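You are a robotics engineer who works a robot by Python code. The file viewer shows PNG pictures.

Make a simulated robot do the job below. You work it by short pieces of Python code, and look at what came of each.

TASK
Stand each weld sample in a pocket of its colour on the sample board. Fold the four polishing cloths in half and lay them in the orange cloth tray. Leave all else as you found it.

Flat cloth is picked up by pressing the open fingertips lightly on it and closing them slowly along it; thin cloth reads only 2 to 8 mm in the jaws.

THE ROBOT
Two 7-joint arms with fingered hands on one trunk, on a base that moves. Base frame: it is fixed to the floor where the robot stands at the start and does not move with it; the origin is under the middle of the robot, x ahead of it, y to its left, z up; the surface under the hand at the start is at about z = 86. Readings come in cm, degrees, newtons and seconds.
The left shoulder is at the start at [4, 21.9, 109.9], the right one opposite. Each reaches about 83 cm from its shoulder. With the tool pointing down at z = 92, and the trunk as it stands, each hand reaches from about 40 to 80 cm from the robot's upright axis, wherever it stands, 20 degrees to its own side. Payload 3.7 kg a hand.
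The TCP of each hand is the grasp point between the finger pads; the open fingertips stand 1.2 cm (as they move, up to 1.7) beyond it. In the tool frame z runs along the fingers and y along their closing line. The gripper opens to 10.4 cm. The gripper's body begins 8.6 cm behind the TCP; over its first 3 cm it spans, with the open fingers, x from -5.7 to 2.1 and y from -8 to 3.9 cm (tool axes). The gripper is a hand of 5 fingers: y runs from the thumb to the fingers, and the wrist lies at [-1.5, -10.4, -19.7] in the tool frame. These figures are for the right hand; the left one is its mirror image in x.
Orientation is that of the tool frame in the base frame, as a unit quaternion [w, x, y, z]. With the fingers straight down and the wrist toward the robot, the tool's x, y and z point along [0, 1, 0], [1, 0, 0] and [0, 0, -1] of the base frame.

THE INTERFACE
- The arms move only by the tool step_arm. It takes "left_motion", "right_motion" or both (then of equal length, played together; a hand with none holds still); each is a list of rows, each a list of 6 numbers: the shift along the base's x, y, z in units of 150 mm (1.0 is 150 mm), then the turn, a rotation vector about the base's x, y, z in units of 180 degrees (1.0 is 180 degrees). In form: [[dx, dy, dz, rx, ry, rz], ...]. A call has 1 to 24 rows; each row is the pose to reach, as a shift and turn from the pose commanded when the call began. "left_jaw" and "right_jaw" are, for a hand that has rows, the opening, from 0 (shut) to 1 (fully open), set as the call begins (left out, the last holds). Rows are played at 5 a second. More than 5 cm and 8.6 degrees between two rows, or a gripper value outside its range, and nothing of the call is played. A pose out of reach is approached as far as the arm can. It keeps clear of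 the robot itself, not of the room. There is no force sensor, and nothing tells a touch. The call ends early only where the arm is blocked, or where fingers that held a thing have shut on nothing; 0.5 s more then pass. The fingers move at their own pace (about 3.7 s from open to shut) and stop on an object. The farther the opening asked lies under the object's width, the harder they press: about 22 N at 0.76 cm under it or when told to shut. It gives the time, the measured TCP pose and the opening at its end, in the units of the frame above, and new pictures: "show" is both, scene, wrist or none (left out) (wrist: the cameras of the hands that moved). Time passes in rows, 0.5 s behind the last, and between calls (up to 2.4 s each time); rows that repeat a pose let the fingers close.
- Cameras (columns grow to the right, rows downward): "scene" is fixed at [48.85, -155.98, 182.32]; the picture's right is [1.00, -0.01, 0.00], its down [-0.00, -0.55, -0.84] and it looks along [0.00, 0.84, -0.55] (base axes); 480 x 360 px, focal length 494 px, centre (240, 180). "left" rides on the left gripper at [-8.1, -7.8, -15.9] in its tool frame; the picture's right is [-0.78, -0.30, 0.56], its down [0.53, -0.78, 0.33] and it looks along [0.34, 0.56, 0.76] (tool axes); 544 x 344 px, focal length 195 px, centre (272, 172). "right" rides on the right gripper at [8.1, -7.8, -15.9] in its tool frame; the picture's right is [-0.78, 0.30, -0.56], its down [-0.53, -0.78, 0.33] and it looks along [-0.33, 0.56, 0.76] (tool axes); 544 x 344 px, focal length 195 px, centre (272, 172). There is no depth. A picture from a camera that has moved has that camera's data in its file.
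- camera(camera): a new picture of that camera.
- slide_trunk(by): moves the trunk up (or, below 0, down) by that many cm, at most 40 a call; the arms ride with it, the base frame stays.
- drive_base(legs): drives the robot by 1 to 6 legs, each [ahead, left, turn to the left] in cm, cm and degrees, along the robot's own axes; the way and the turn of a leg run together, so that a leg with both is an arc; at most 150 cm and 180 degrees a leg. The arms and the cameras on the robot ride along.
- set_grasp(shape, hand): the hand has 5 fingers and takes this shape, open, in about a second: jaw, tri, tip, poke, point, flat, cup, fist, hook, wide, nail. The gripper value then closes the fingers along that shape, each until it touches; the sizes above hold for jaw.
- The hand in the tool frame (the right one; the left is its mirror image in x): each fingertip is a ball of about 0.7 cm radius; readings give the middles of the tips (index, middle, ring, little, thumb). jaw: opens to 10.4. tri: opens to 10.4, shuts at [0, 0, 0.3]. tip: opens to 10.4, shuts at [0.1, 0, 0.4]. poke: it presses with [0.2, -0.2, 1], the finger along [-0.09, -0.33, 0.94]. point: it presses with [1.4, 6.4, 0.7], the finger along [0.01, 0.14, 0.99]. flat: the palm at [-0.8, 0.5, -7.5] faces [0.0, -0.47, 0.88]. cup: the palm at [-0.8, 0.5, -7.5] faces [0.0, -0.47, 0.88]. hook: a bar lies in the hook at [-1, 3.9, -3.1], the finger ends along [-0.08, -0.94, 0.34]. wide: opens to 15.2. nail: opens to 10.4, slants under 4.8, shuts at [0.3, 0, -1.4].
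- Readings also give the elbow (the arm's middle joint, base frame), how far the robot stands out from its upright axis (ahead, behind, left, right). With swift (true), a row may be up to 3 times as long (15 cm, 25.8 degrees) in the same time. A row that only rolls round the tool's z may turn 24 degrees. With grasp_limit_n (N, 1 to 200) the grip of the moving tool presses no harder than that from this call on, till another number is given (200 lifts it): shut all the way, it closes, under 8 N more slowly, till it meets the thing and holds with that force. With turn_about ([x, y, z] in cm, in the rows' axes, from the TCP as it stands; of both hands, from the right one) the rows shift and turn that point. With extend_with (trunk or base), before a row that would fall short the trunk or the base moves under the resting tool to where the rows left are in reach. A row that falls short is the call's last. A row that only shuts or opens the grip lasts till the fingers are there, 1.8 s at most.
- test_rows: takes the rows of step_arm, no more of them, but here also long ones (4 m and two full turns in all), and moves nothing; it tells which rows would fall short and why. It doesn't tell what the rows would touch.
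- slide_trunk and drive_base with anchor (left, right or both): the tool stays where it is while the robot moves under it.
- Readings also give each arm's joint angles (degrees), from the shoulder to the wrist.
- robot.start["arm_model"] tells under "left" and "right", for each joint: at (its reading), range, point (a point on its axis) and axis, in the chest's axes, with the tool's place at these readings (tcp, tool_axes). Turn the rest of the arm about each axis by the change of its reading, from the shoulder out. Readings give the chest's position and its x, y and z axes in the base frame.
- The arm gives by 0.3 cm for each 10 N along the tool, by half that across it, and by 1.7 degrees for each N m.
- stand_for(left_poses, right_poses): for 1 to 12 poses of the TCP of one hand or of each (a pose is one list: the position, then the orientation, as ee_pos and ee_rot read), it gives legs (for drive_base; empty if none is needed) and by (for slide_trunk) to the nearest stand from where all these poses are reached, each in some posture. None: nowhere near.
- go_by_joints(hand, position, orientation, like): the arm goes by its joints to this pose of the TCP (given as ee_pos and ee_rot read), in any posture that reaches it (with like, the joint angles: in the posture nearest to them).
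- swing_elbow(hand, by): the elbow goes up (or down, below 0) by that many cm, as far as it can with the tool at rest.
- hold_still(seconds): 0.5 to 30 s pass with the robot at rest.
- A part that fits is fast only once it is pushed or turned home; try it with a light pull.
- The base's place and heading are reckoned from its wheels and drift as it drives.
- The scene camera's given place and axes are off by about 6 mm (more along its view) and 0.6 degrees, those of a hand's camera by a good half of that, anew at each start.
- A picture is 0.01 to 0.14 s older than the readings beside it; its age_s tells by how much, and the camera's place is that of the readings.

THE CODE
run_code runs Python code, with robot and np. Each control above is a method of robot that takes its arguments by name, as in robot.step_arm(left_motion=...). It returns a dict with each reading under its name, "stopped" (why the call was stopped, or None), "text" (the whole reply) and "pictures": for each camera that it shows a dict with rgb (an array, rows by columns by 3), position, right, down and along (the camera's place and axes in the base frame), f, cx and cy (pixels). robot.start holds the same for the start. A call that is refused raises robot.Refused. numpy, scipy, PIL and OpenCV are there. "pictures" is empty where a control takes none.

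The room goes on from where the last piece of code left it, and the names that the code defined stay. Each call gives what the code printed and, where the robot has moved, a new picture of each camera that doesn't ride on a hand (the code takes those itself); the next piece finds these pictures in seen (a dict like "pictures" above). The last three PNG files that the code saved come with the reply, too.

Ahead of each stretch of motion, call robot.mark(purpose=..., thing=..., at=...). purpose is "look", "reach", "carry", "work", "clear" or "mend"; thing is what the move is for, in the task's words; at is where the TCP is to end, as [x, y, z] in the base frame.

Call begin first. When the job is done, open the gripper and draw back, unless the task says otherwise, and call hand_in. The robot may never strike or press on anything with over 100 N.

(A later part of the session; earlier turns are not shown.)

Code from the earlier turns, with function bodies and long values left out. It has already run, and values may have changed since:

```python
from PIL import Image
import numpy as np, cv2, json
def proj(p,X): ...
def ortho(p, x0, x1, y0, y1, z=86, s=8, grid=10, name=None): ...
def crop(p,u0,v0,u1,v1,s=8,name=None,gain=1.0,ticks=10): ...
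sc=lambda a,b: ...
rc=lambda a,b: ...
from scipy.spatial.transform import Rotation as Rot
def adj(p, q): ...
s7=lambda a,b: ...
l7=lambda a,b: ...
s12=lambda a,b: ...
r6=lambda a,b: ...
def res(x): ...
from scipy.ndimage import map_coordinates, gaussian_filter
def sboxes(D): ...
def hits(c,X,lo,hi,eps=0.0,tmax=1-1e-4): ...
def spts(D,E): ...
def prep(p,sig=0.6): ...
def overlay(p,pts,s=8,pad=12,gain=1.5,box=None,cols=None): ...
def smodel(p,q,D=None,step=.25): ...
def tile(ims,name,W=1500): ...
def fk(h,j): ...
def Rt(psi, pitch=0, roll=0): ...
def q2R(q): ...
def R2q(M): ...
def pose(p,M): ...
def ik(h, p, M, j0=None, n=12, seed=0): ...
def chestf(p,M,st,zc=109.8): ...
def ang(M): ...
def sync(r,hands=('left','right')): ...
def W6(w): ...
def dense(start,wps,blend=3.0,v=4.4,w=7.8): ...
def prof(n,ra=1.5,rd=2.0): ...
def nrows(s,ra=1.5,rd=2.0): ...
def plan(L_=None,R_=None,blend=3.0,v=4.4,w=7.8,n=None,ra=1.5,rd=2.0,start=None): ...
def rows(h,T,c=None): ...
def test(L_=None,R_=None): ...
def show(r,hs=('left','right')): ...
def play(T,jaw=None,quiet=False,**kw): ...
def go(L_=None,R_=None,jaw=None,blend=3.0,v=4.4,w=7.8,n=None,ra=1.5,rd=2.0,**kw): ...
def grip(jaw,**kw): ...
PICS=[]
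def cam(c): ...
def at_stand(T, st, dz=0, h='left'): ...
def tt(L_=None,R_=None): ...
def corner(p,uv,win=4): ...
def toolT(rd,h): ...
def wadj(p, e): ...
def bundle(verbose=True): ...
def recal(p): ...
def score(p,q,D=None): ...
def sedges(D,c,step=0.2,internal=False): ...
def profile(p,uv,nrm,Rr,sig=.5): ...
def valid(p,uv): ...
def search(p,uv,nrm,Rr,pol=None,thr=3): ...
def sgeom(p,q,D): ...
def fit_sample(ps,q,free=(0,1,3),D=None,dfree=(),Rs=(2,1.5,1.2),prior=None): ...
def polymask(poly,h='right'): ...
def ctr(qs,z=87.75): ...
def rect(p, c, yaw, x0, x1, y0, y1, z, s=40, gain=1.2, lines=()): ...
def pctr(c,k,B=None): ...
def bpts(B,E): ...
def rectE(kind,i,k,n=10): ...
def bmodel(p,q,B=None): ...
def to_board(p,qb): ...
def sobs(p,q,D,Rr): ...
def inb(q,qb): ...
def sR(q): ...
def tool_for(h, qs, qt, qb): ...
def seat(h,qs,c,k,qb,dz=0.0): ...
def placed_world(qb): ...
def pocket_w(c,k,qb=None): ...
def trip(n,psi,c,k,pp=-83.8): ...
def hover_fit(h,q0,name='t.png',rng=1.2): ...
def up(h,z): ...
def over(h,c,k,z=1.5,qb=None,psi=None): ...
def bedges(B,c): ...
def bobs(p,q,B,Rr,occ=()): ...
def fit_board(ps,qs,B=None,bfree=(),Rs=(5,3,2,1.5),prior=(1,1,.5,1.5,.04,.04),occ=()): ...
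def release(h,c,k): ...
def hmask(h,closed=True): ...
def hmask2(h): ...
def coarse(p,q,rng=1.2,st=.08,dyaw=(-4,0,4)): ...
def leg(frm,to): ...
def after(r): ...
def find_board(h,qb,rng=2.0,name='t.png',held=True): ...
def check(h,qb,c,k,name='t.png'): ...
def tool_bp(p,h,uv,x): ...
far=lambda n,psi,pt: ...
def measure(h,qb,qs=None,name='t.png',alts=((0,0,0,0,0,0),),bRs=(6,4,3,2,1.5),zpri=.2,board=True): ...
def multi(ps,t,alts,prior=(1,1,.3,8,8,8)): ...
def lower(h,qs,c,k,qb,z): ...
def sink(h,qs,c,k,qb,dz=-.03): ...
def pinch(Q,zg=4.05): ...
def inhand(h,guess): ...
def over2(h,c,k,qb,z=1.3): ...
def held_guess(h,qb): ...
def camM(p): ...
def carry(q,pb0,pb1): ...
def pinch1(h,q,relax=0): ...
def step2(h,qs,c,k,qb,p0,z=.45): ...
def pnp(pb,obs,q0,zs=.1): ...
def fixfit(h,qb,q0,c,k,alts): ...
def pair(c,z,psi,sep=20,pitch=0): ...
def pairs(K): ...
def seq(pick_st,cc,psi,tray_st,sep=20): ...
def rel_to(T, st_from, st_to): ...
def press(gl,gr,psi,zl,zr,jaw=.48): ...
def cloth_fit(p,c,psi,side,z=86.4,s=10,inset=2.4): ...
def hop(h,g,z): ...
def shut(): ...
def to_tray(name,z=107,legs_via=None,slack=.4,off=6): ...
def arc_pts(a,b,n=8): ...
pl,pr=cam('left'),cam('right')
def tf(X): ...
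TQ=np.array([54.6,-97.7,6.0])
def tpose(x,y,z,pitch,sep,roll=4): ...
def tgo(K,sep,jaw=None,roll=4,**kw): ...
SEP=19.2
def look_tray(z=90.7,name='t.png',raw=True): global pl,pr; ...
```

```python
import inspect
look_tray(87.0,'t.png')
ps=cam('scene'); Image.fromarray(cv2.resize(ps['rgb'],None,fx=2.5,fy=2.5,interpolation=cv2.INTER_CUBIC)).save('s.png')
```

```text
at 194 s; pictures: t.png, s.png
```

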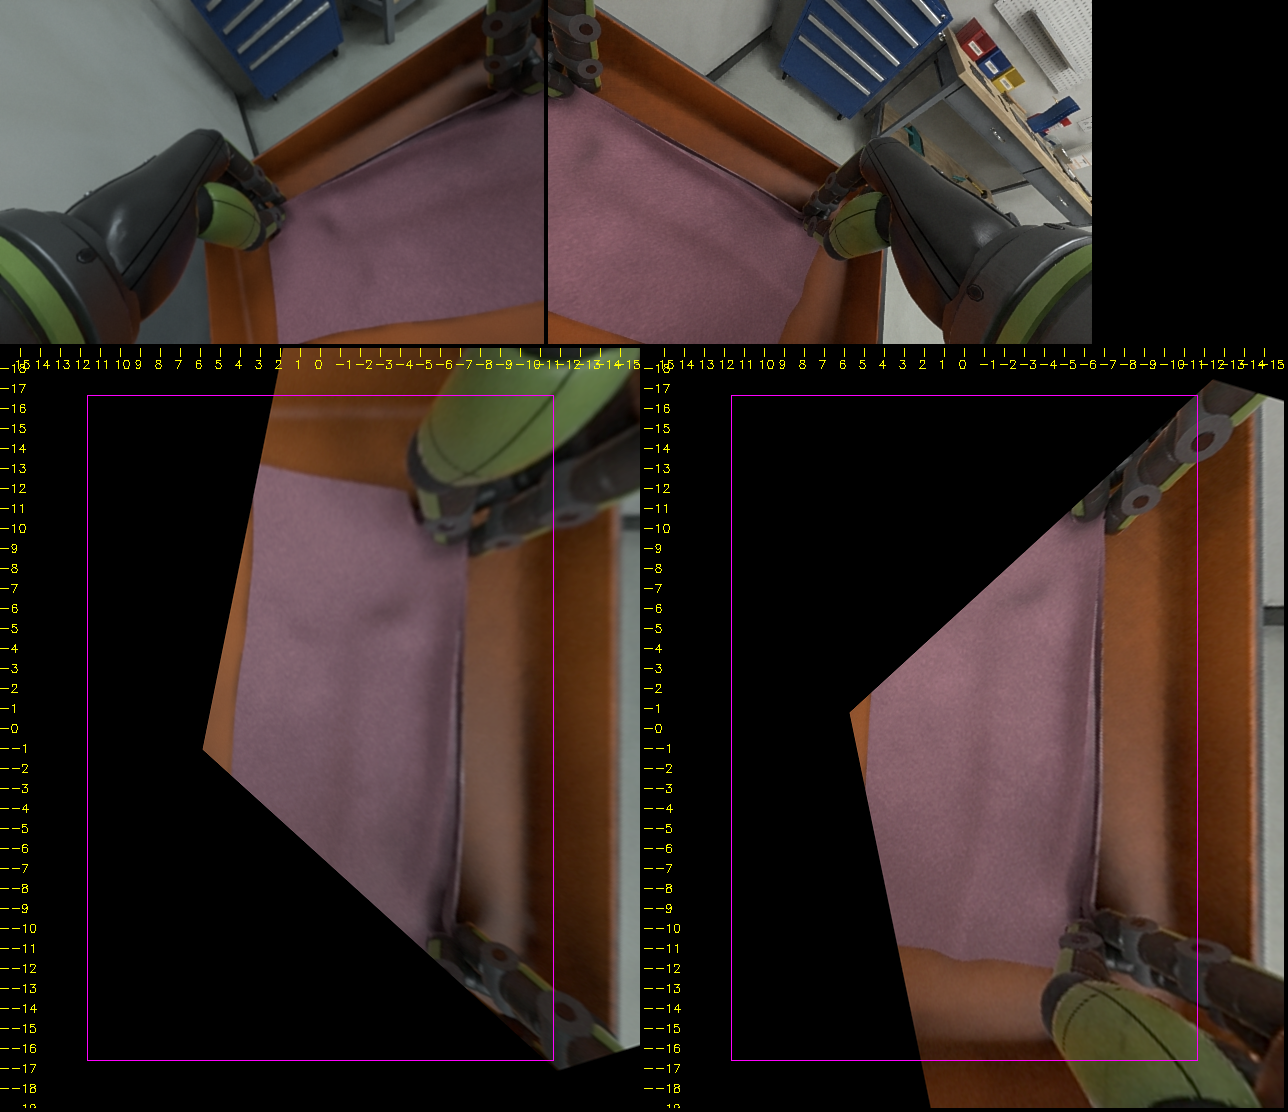

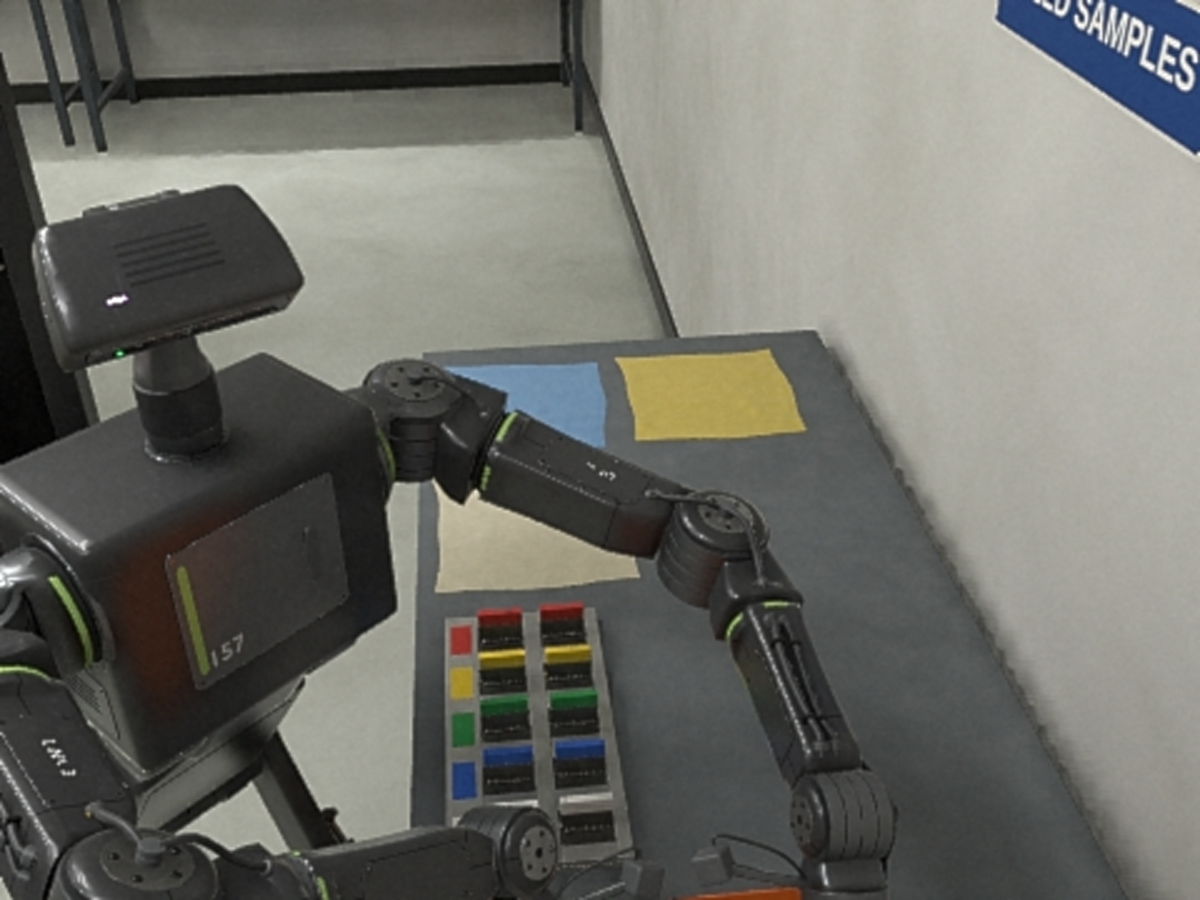

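```python
robot.mark(purpose='clear',thing='pink polishing cloth',at=[64.7,-101.5,101])
grip({'left':.2,'right':.2})
tgo([(-.3,-6.6,92,3),(-.5,-5.0,101,1)],19.7,v=3.0,ra=2.5)
look_tray(87.0,'t.png')
```

```text
left pos [64.76, -103.43, 88.38] ang [-84.2   2.9  -4.2] cmd [  64.81 -103.46   88.4   -84.      3.     -4.  ] w 2.09 j [74.1, 24.0, -84.3, 61.0, 88.1, -43.1, -10.0] elb [58.2, -63.69, 112.0]
right pos [45.22, -105.46, 88.45] ang [-83.9   3.2   4. ] cmd [  45.22 -105.52   88.4   -84.      3.      4.  ] w 2.05 j [94.5, 12.2, -118.9, 98.8, -122.6, 87.4, -41.0] elb [20.99, -110.81, 121.4]
t 196.3 stopped None chest [12.21, -67.49, 119.88] base [11.92, -67.36, -40.6]
7 every row is in reach
left pos [64.36, -101.71, 101.01] ang [-83.9   0.9  -3.7] cmd [  64.42 -101.7   101.    -84.      1.     -4.  ] w 2.09 j [87.0, 28.9, -82.8, 70.9, 90.2, -56.5, -1.5] elb [59.83, -61.8, 118.49]
right pos [44.84, -103.7, 101.0] ang [-83.9   1.3   4.1] cmd [  44.83 -103.75  101.    -84.      1.      4.  ] w 2.02 j [107.5, 15.7, -108.3, 104.9, -108.5, 95.2, -47.6] elb [18.69, -111.11, 128.5]
t 198.2 stopped None chest [12.24, -67.51, 119.73] base [11.92, -67.36, -40.6]
at 198 s; pictures: scene, t.png
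```

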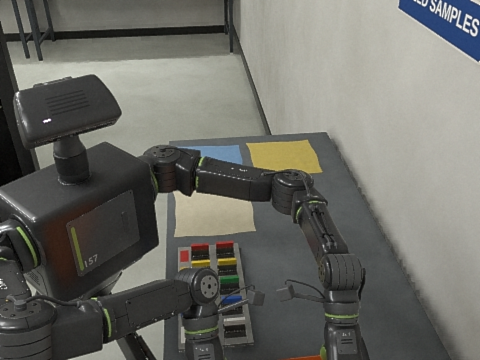

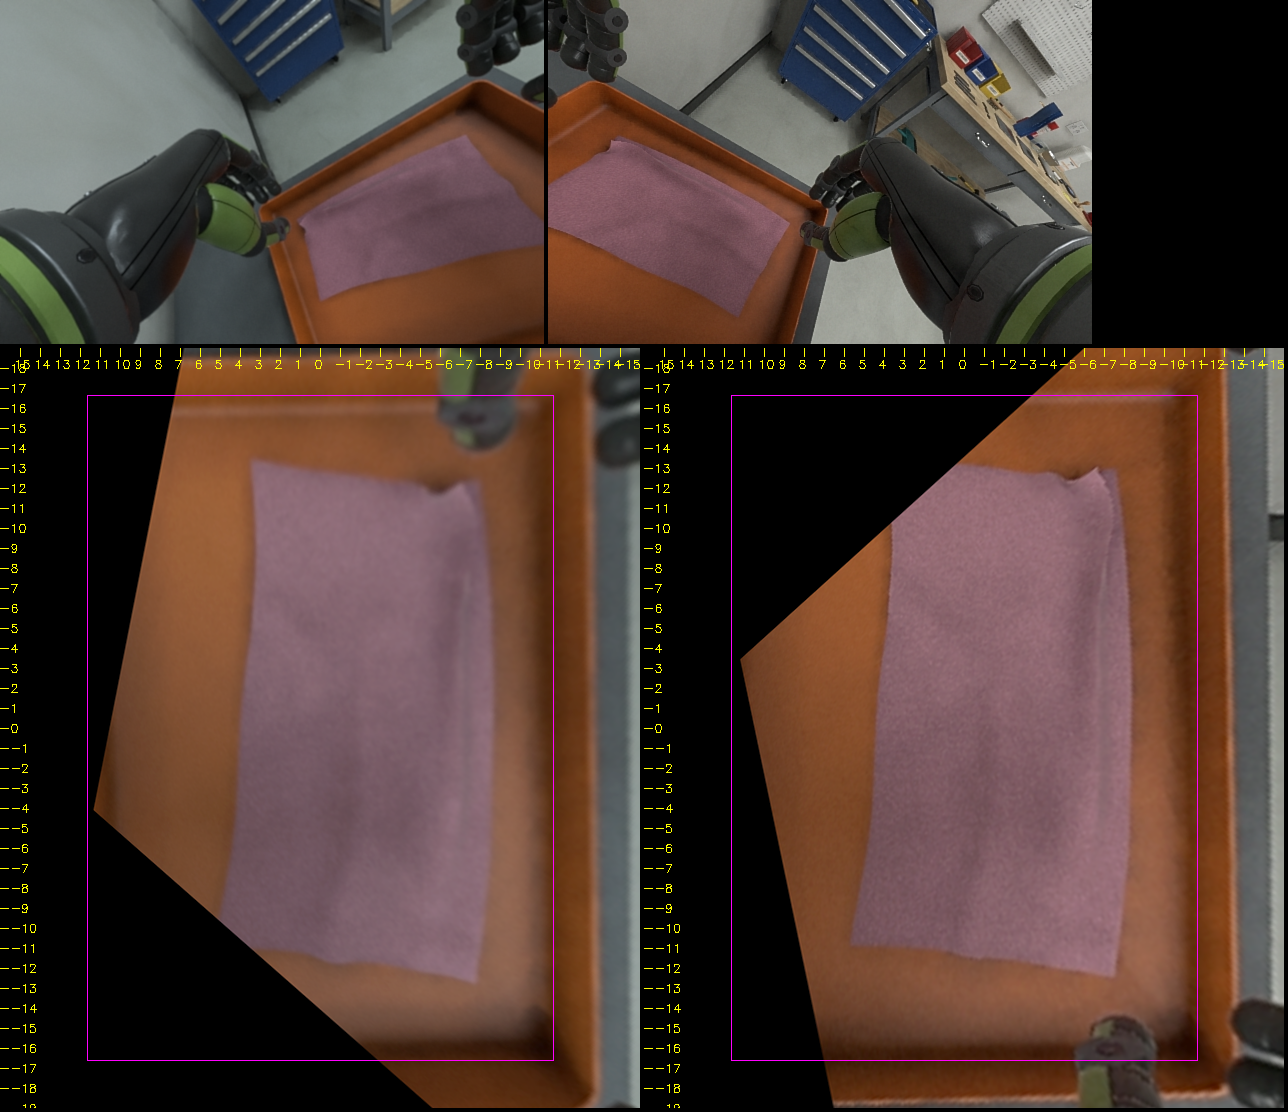

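```python
def enh(p,z=86.9,x0=-15,x1=15,y0=-10,y1=8,s=30):
    im=rect(p,TQ[:2],TQ[2],x0,x1,y0,y1,z,s,gain=1.0).astype(float)
    g=gaussian_filter(im[...,2]+im[...,1],4); m=np.median(g[g>np.percentile(g,55)])
    o=np.clip((g/m-1)*4+.5,0,1)*255
    return np.repeat(o[...,None],3,-1).astype(np.uint8)
tile([enh(pl),enh(pr)],'t.png')
tile([crop(pl,280,120,544,320,4,gain=1.3),crop(pr,0,120,260,330,4,gain=1.3)],'u.png',W=1100)
```

```text
at 198 s; pictures: t.png, u.png
```

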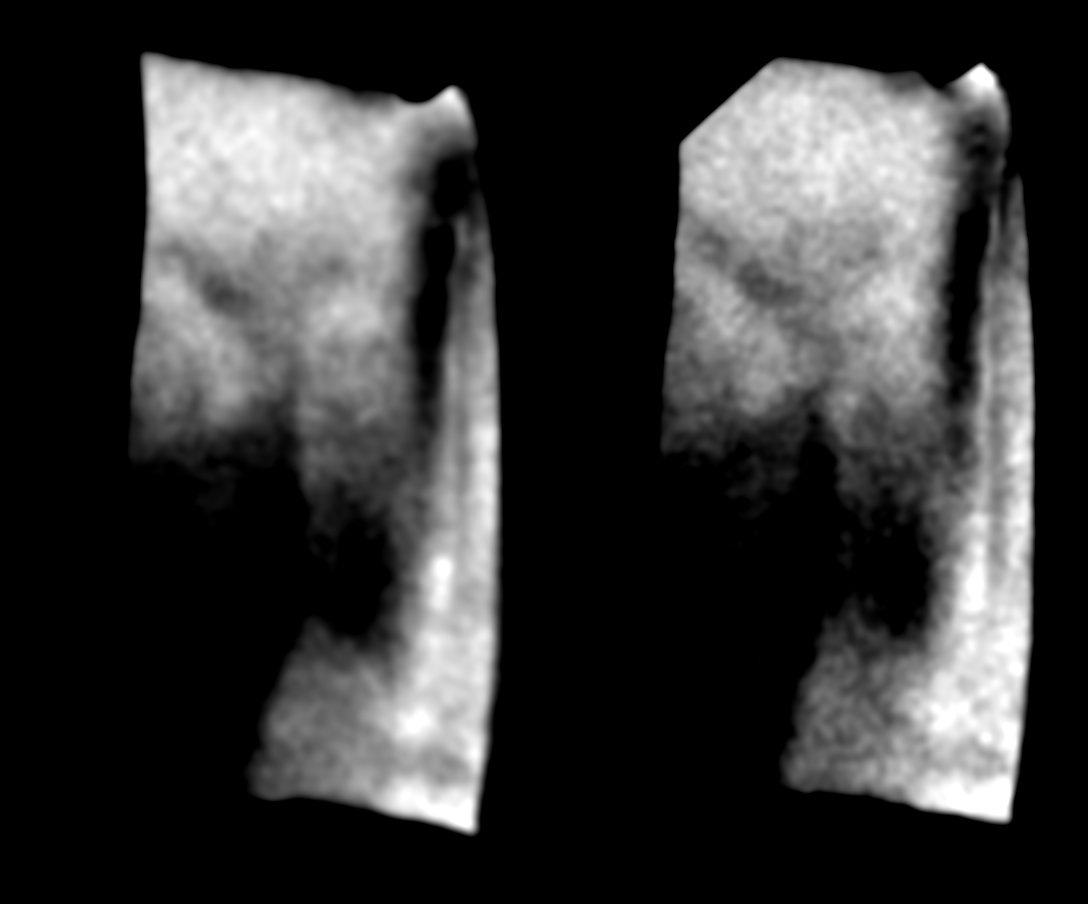

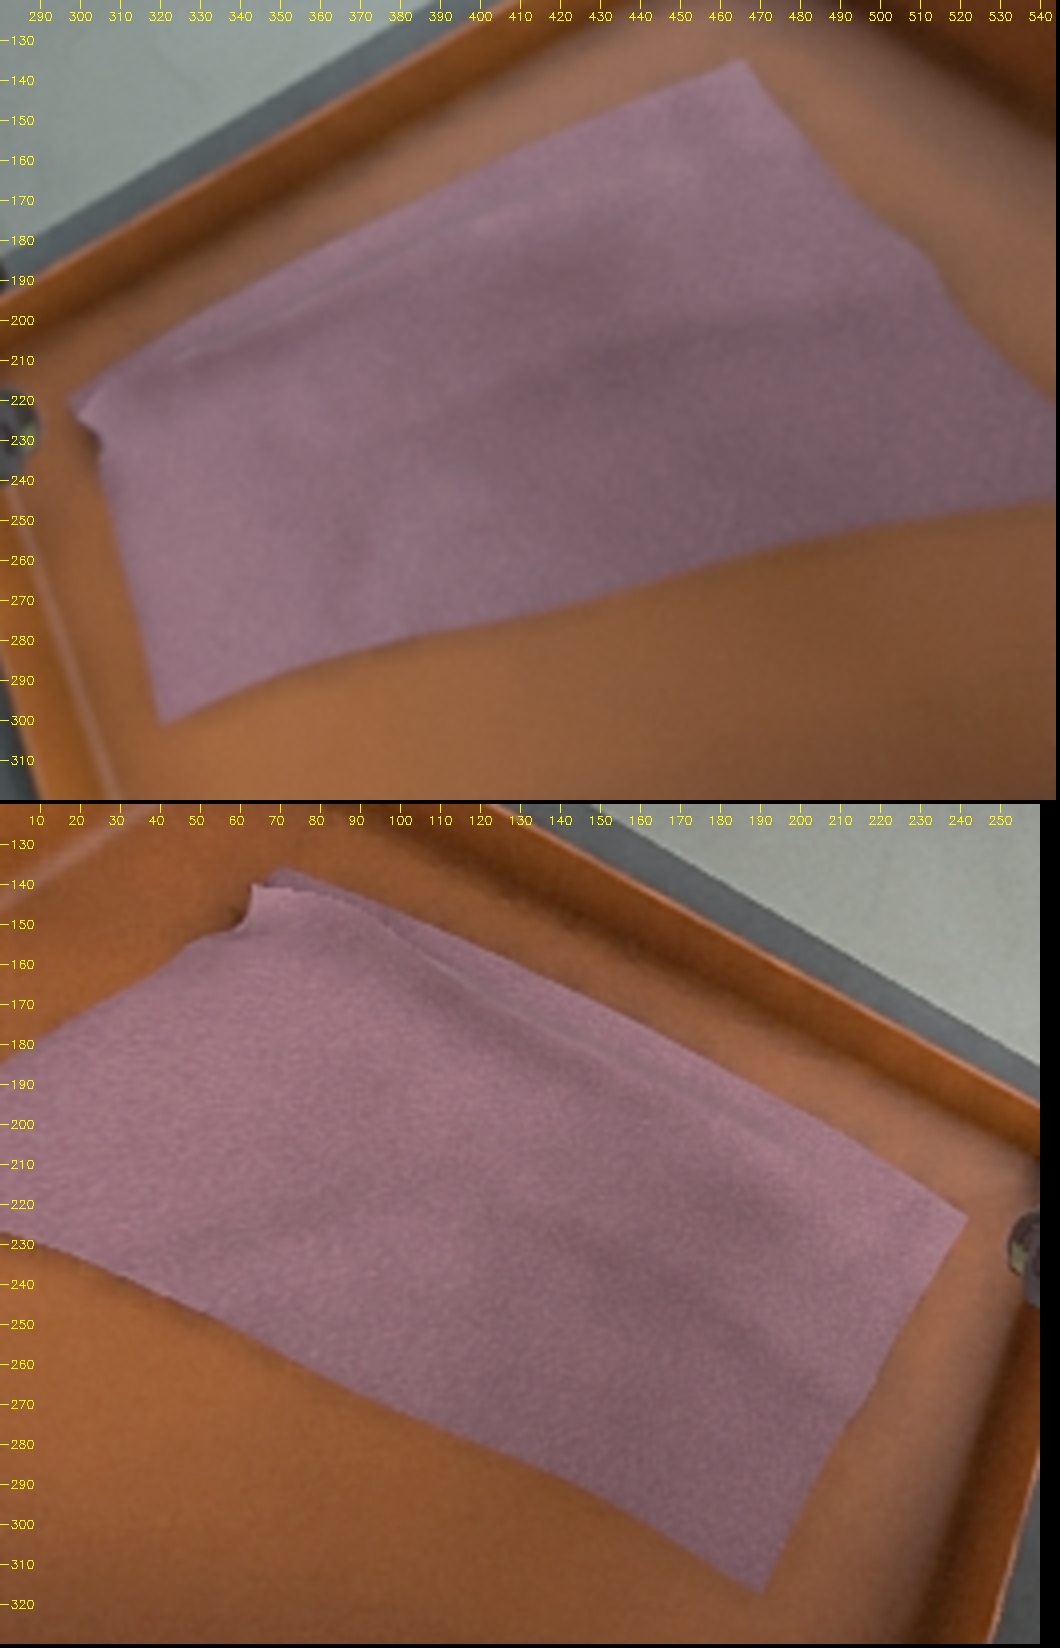

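```python
for i in range(len(PICS)-22,len(PICS)):
    p=PICS[i]; print(i,p['name'],p['rd']['time'],p['rd']['left_ee_pos'],p['rd']['right_ee_pos'])
```

```text
107 left 168.2 [66.81, -12.8, 87.38] [67.6, -32.71, 87.42]
108 right 168.2 [66.81, -12.8, 87.38] [67.6, -32.71, 87.42]
109 left 173.3 [67.53, -13.39, 87.17] [68.25, -32.33, 87.4]
110 right 173.3 [67.53, -13.39, 87.17] [68.25, -32.33, 87.4]
111 scene 173.3 [67.53, -13.39, 87.17] [68.25, -32.33, 87.4]
112 left 177.4 [67.5, -13.2, 105.5] [68.17, -32.33, 105.53]
113 right 177.4 [67.5, -13.2, 105.5] [68.17, -32.33, 105.53]
114 scene 177.4 [67.5, -13.2, 105.5] [68.17, -32.33, 105.53]
115 left 184.9 [65.49, -101.82, 105.96] [46.83, -104.21, 105.93]
116 right 184.9 [65.49, -101.82, 105.96] [46.83, -104.21, 105.93]
117 scene 184.9 [65.49, -101.82, 105.96] [46.83, -104.21, 105.93]
118 left 188.6 [62.87, -92.29, 101.01] [43.76, -94.28, 101.04]
119 right 188.6 [62.87, -92.29, 101.01] [43.76, -94.28, 101.04]
120 left 192.7 [64.32, -101.55, 88.39] [45.21, -103.61, 88.41]
121 right 192.7 [64.32, -101.55, 88.39] [45.21, -103.61, 88.41]
122 left 194.0 [64.7, -103.47, 88.46] [45.3, -105.51, 88.55]
123 right 194.0 [64.7, -103.47, 88.46] [45.3, -105.51, 88.55]
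124 left 194.0 [64.7, -103.47, 88.46] [45.3, -105.51, 88.55]
125 right 194.0 [64.7, -103.47, 88.46] [45.3, -105.51, 88.55]
126 scene 194.0 [64.7, -103.47, 88.46] [45.3, -105.51, 88.55]
127 left 198.2 [64.36, -101.71, 101.01] [44.84, -103.7, 101.0]
128 right 198.2 [64.36, -101.71, 101.01] [44.84, -103.7, 101.0]
at 198 s; pictures: none, as the robot has not moved
```

```python
def big(i,s=1.4,g=1.3):
    im=(255*(PICS[i]['rgb']/255.)**(1/g)).astype(np.uint8); return cv2.resize(im,None,fx=s,fy=s,interpolation=cv2.INTER_CUBIC)
tile([big(i) for i in (112,113,118,119,120,121)],'t.png',W=1540)
tile([crop(PICS[114],200,110,360,230,7,gain=1.2)],'u.png')
```

```text
at 198 s; pictures: t.png, u.png
```

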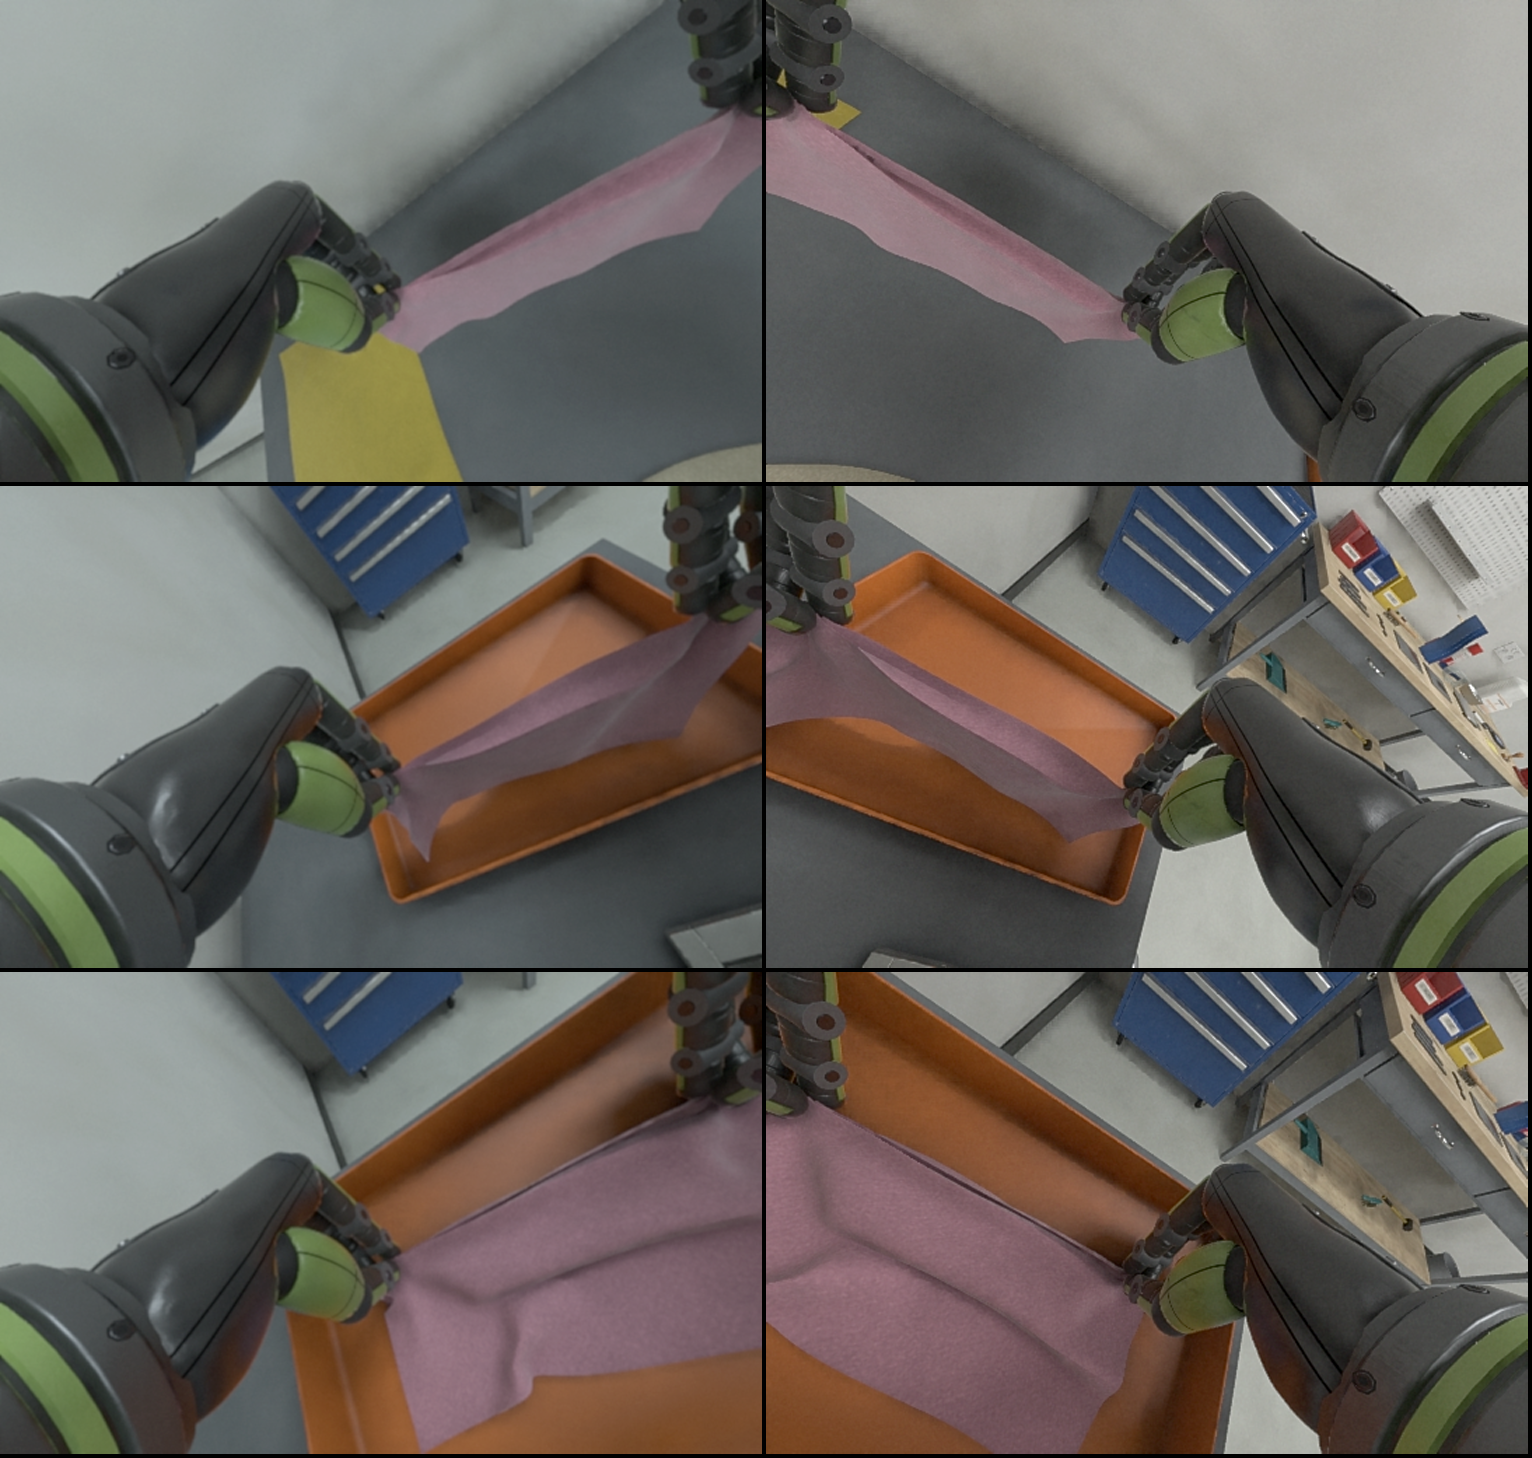

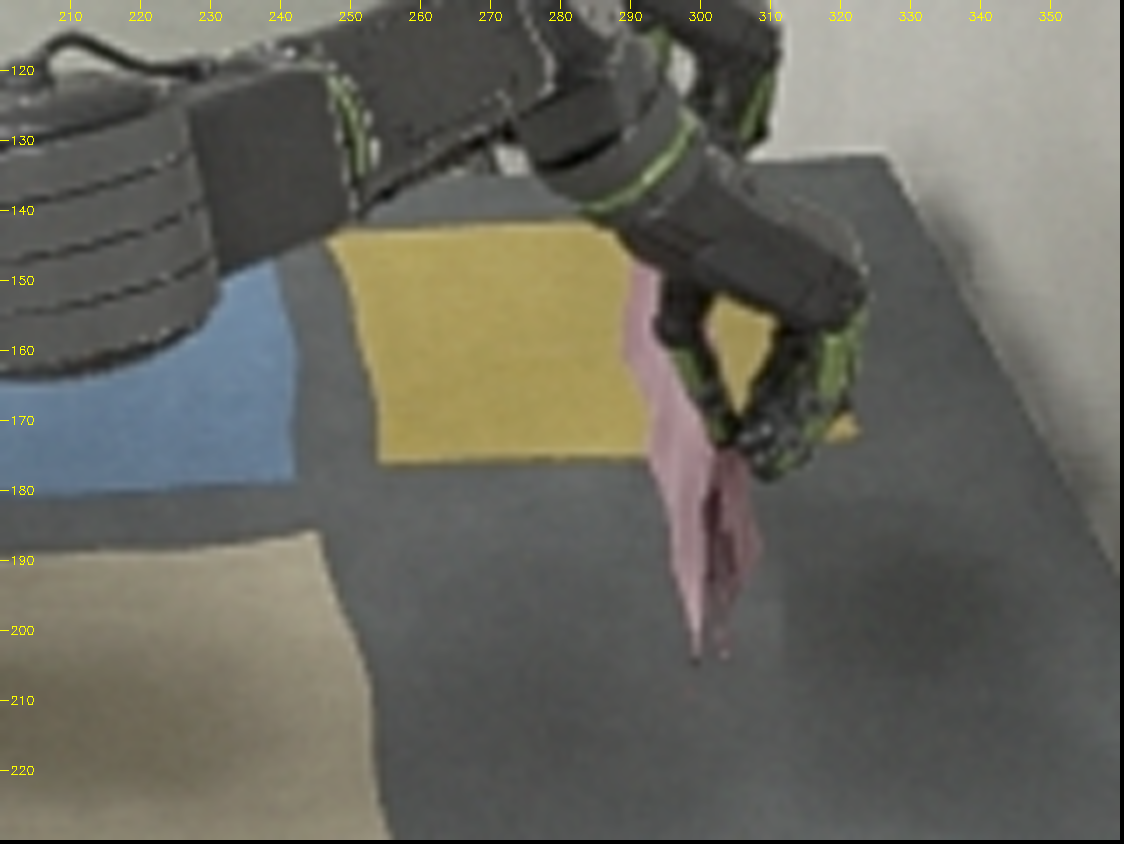

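```python
tile([rect(PICS[i],TQ[:2],TQ[2],-15,15,-10,9,86.9,25,gain=1.3) for i in (120,122,127,121,123,128)],'t.png',W=1450)
```

```text
at 198 s; pictures: t.png
```

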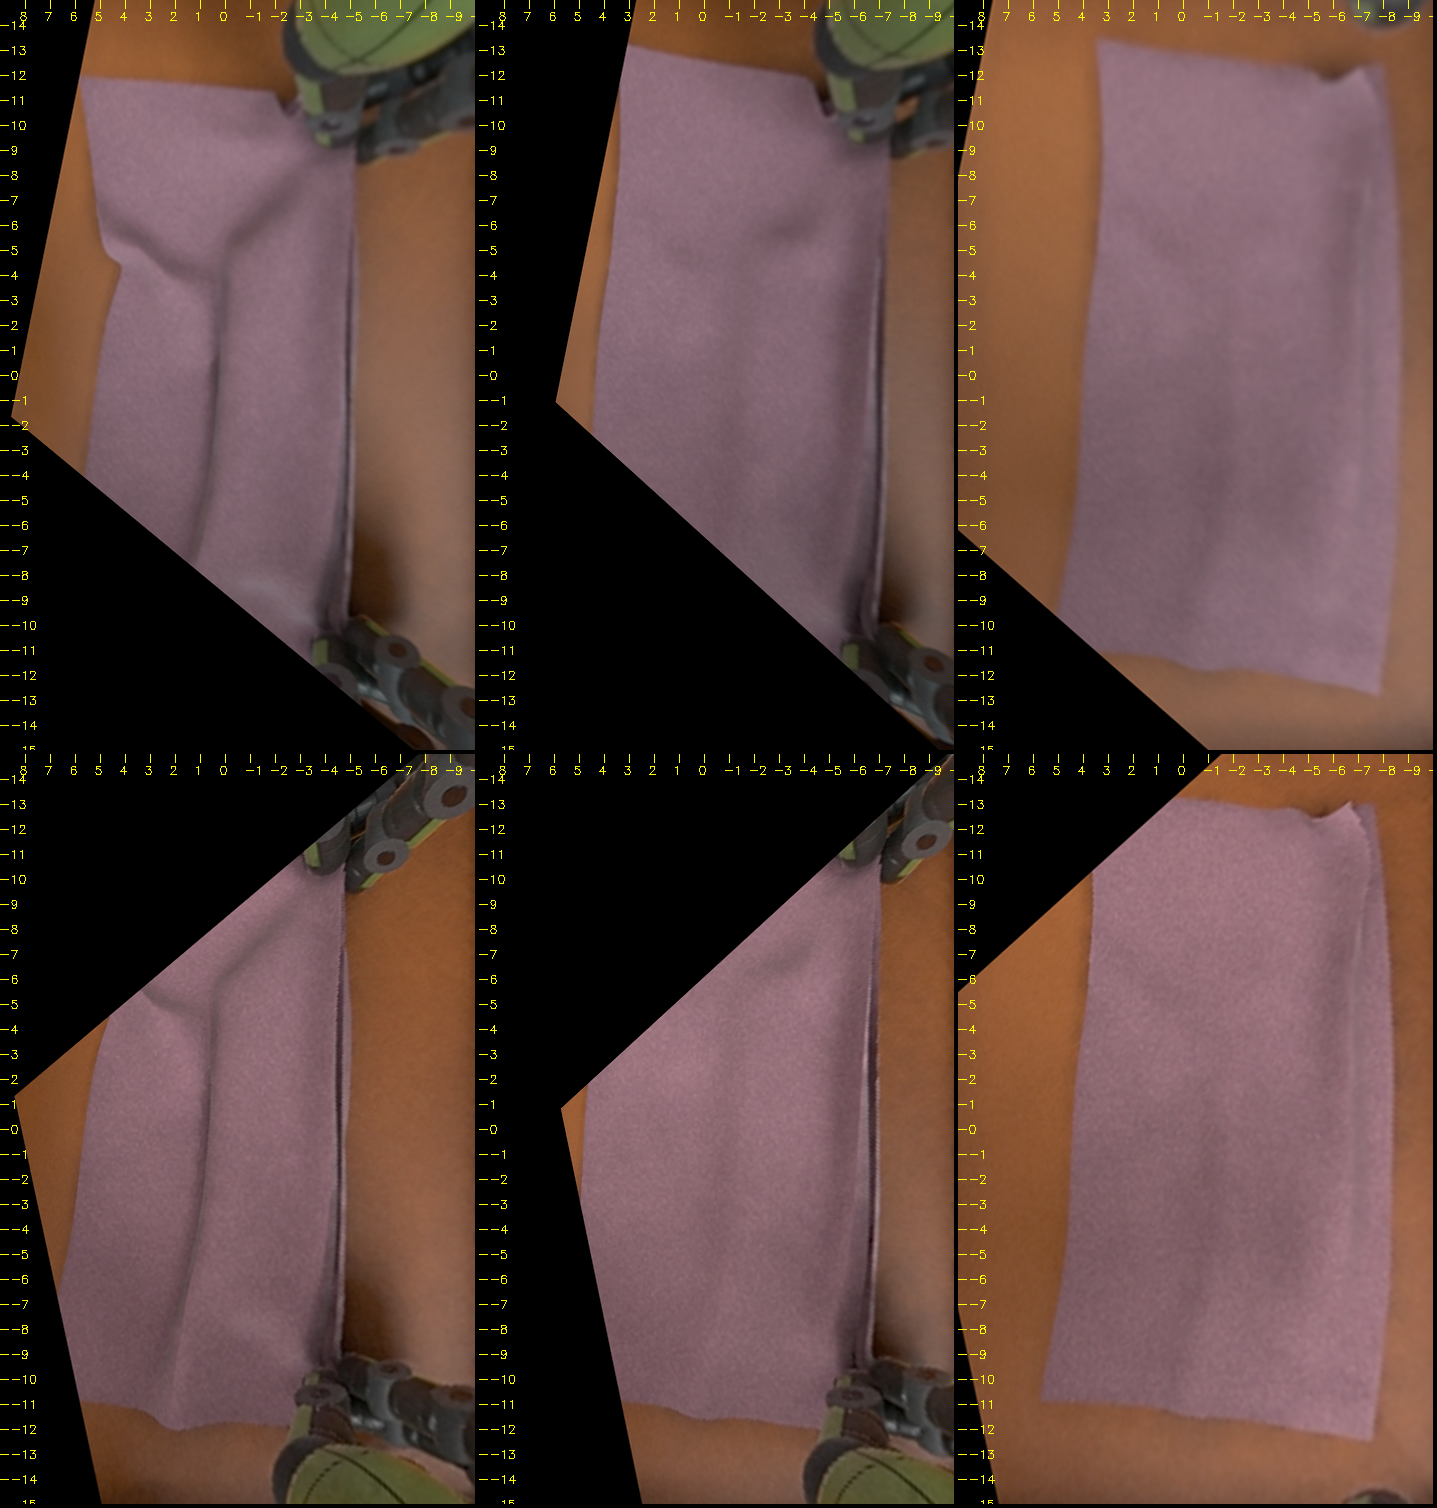

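```python
def cs(im):
    im=im.astype(float); lo,hi=np.percentile(im,2),np.percentile(im,99); return np.clip((im-lo)/(hi-lo)*255,0,255).astype(np.uint8)
tile([cs(crop(PICS[121],190,230,290,344,6)),cs(crop(PICS[125],200,230,300,344,6)),cs(crop(PICS[120],260,220,400,344,5)),cs(crop(PICS[124],250,220,390,344,5))],'t.png',W=1450)
tile([cs(crop(PICS[114],280,165,320,215,18)),cs(crop(PICS[113],180,190,290,260,7))],'u.png',W=1500)
```

```text
at 198 s; pictures: t.png, u.png
```

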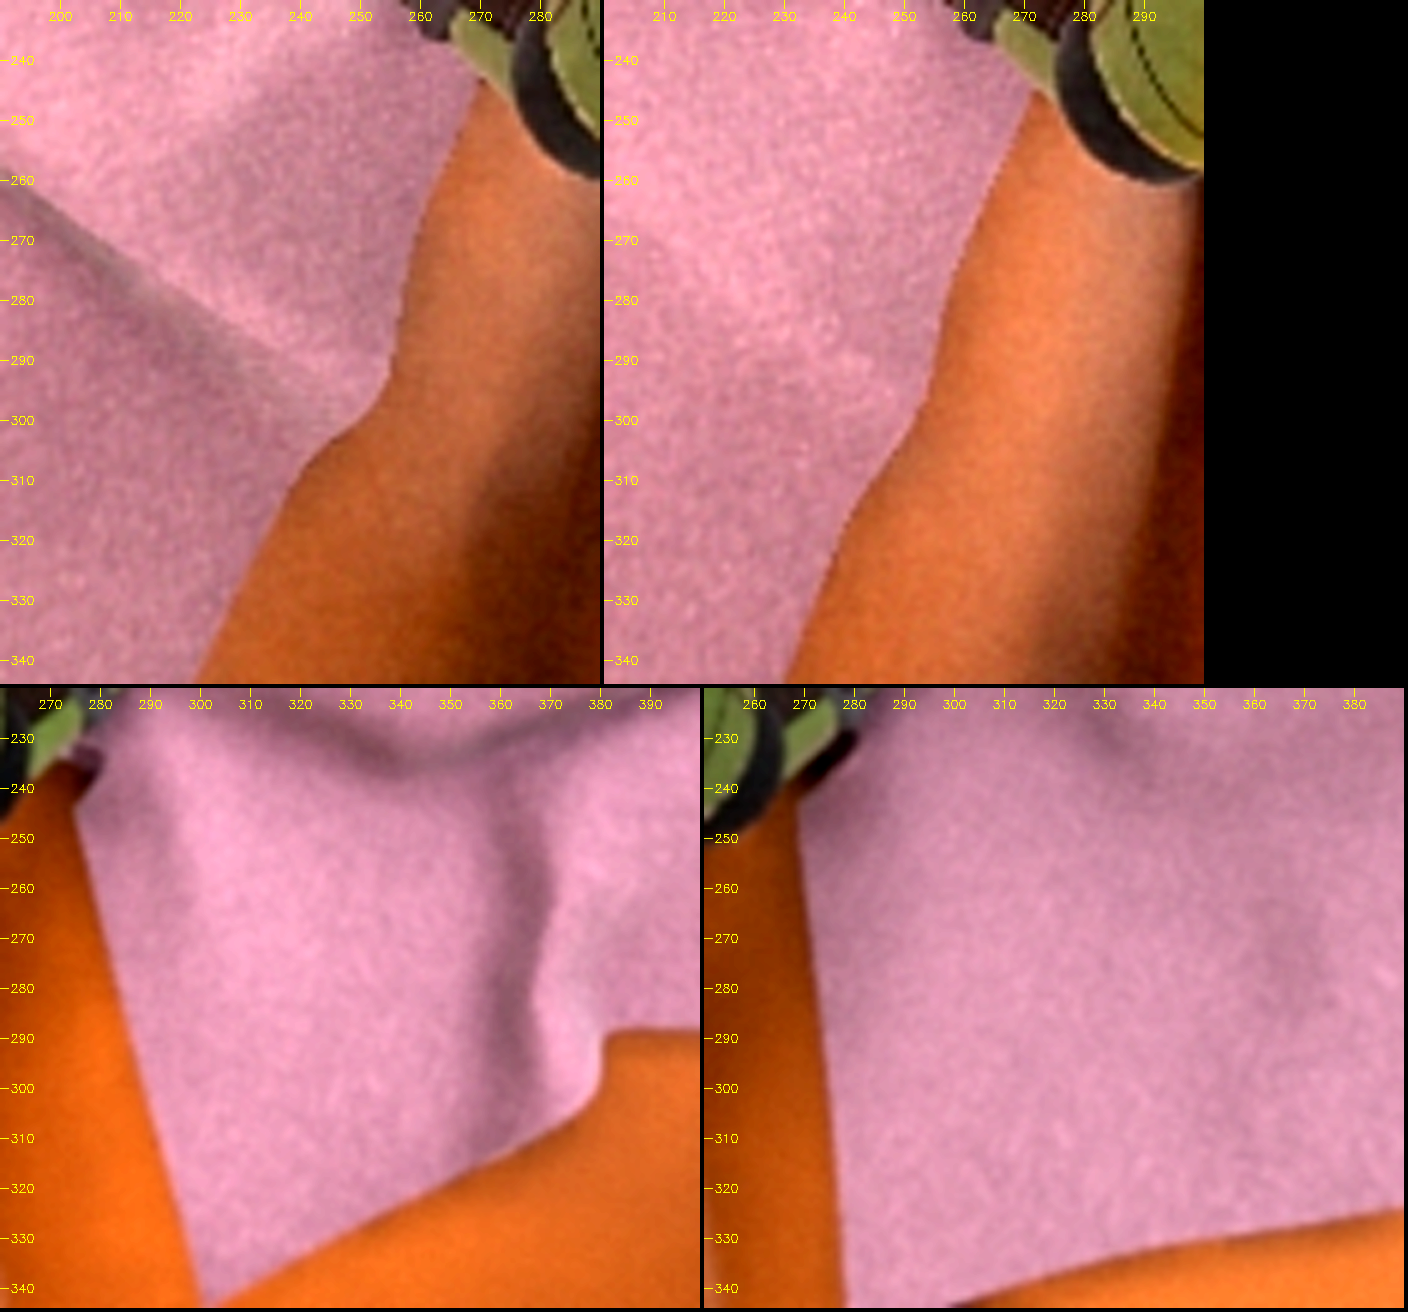

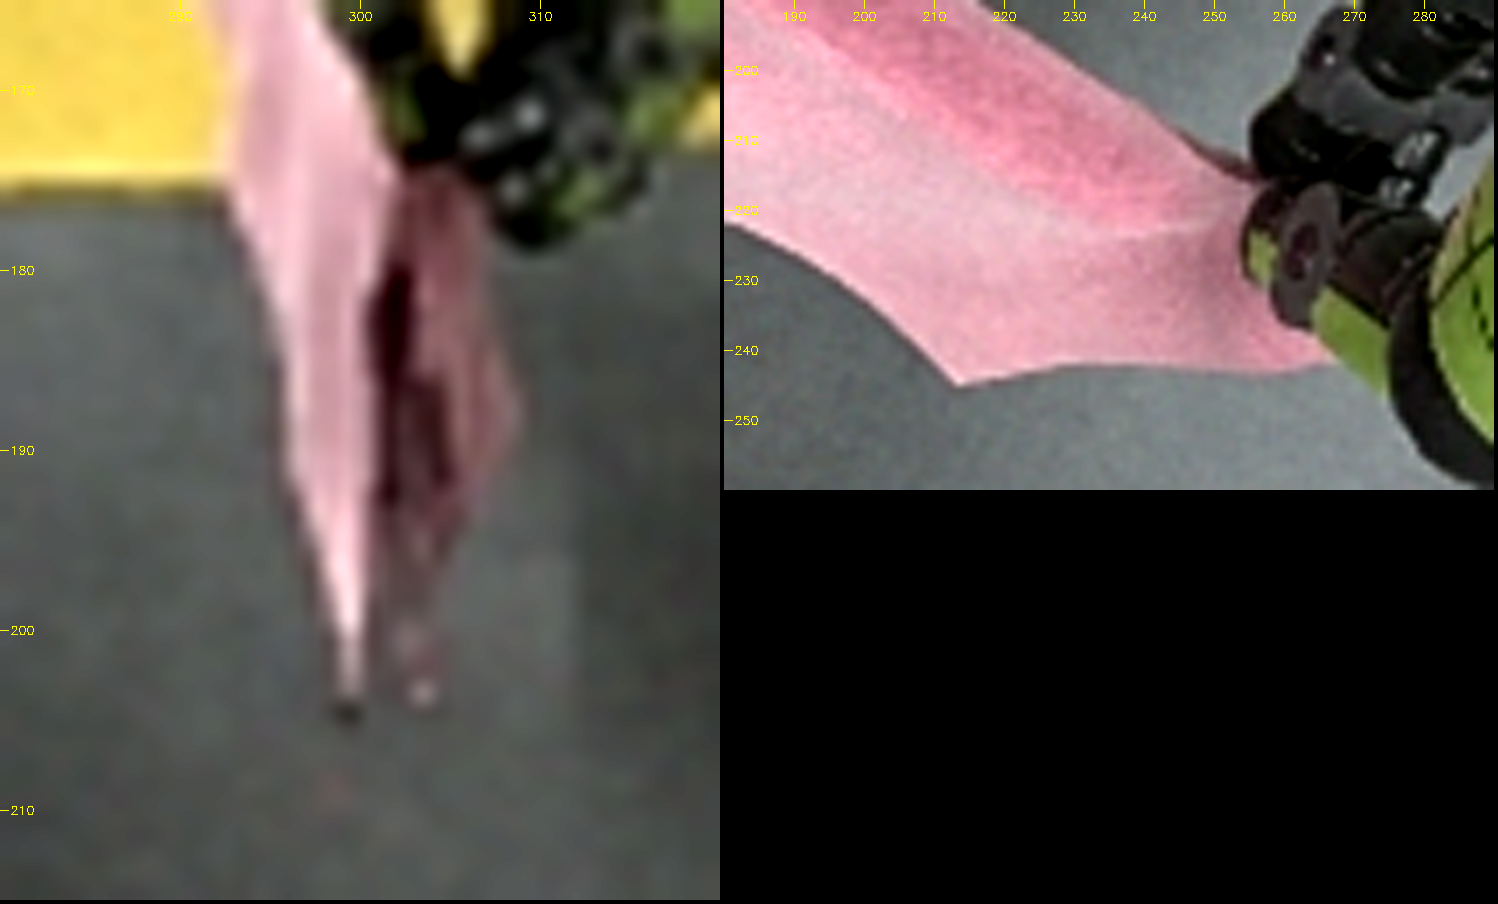

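```python
def plot(series,name,W=900,H=420,xr=None,yr=None):
    im=np.full((H,W,3),255,np.uint8); X=np.concatenate([s[0] for s in series]);Y=np.concatenate([s[1] for s in series]); ok=np.isfinite(Y)
    x0,x1=xr or (X.min(),X.max()); y0,y1=yr or (Y[ok].min(),Y[ok].max()); cols=[(255,0,0),(0,150,0),(0,0,255),(0,0,0),(200,0,200),(0,160,160)]
    for x in np.arange(np.ceil(x0),x1): u=int((x-x0)/(x1-x0)*W);cv2.line(im,(u,0),(u,H),(225,225,225),1);cv2.putText(im,'%g'%x,(u,H-4),0,.4,(0,0,0),1)
    for y in np.linspace(y0,y1,9): v=int((y1-y)/(y1-y0)*H);cv2.line(im,(0,v),(W,v),(225,225,225),1);cv2.putText(im,'%.2f'%y,(0,v),0,.4,(0,0,0),1)
    for (x,y),c in zip(series,cols):
        k=np.isfinite(y);cv2.polylines(im,[np.c_[(x[k]-x0)/(x1-x0)*W,(y1-y[k])/(y1-y0)*H].astype(np.int32)],False,c,1,cv2.LINE_AA)
    return im
def raw_rect(p,xs,ys,z):
    X=np.stack([np.repeat(xs[:,None],len(ys),1),np.repeat(ys[None],len(xs),0),np.zeros((len(xs),len(ys)))],-1)@Rot.from_euler('z',TQ[2],degrees=True).as_matrix().T+[TQ[0],TQ[1],z]
    uv=proj(p,X).astype(np.float32); return cv2.remap(p['rgb'].astype(np.float32),uv[...,0]-.5,uv[...,1]-.5,cv2.INTER_LINEAR,borderValue=(np.nan,)*3)
ys=np.arange(-7,5,.1); xs=np.arange(-13.5,-10,.02); S=[];E={}
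for i in(125,128,127):
    im=raw_rect(PICS[i],xs,ys,86.7); f=im[...,2]; lo=np.nanmean(f[:15],0);hi=np.nanmean(f[-15:],0); e=xs[-1]-np.clip((f-lo)/(hi-lo),-.2,1.2).sum(0)*.02
    e[np.isnan(f).any(0)]=np.nan; E[i]=e; S.append((ys,e)); c=PICS[i]['position']; print(i,tf(c))
a=plot(S,'',yr=(-12.6,-10.6))
tn=lambda i:(tf(PICS[i]['position'])[0]+11.6)/(PICS[i]['position'][2]-86.7)
b=plot([(ys,-(E[125]-E[128])/(tn(125)-tn(128)))],'',yr=(-1,1.4)); print(tn(125),tn(128),tn(127))
ys2=np.arange(-8,5,.1);S=[]
for xa in(-9,-6,-3,0,3):
    im=raw_rect(PICS[128],np.arange(xa-1,xa+1,.1),ys2,86.7).mean(-1).mean(0); S.append((ys2,im/np.nanmedian(im)))
c=plot(S,'',yr=(.84,1.16))
tile([a,b,c],'t.png',W=950)
```

```text
code126:15: RuntimeWarning: Mean of empty slice
  im=raw_rect(PICS[i],xs,ys,86.7); f=im[...,2]; lo=np.nanmean(f[:15],0);hi=np.nanmean(f[-15:],0); e=xs[-1]-np.clip((f-lo)/(hi-lo),-.2,1.2).sum(0)*.02
125 [ -3.3   1.6 104.3]
128 [ -3.6   2.8 117.1]
127 [  2.2   3.  116.8]
0.4713239498914725 0.2628448732711786 0.4583344061839402
at 198 s; pictures: t.png
```

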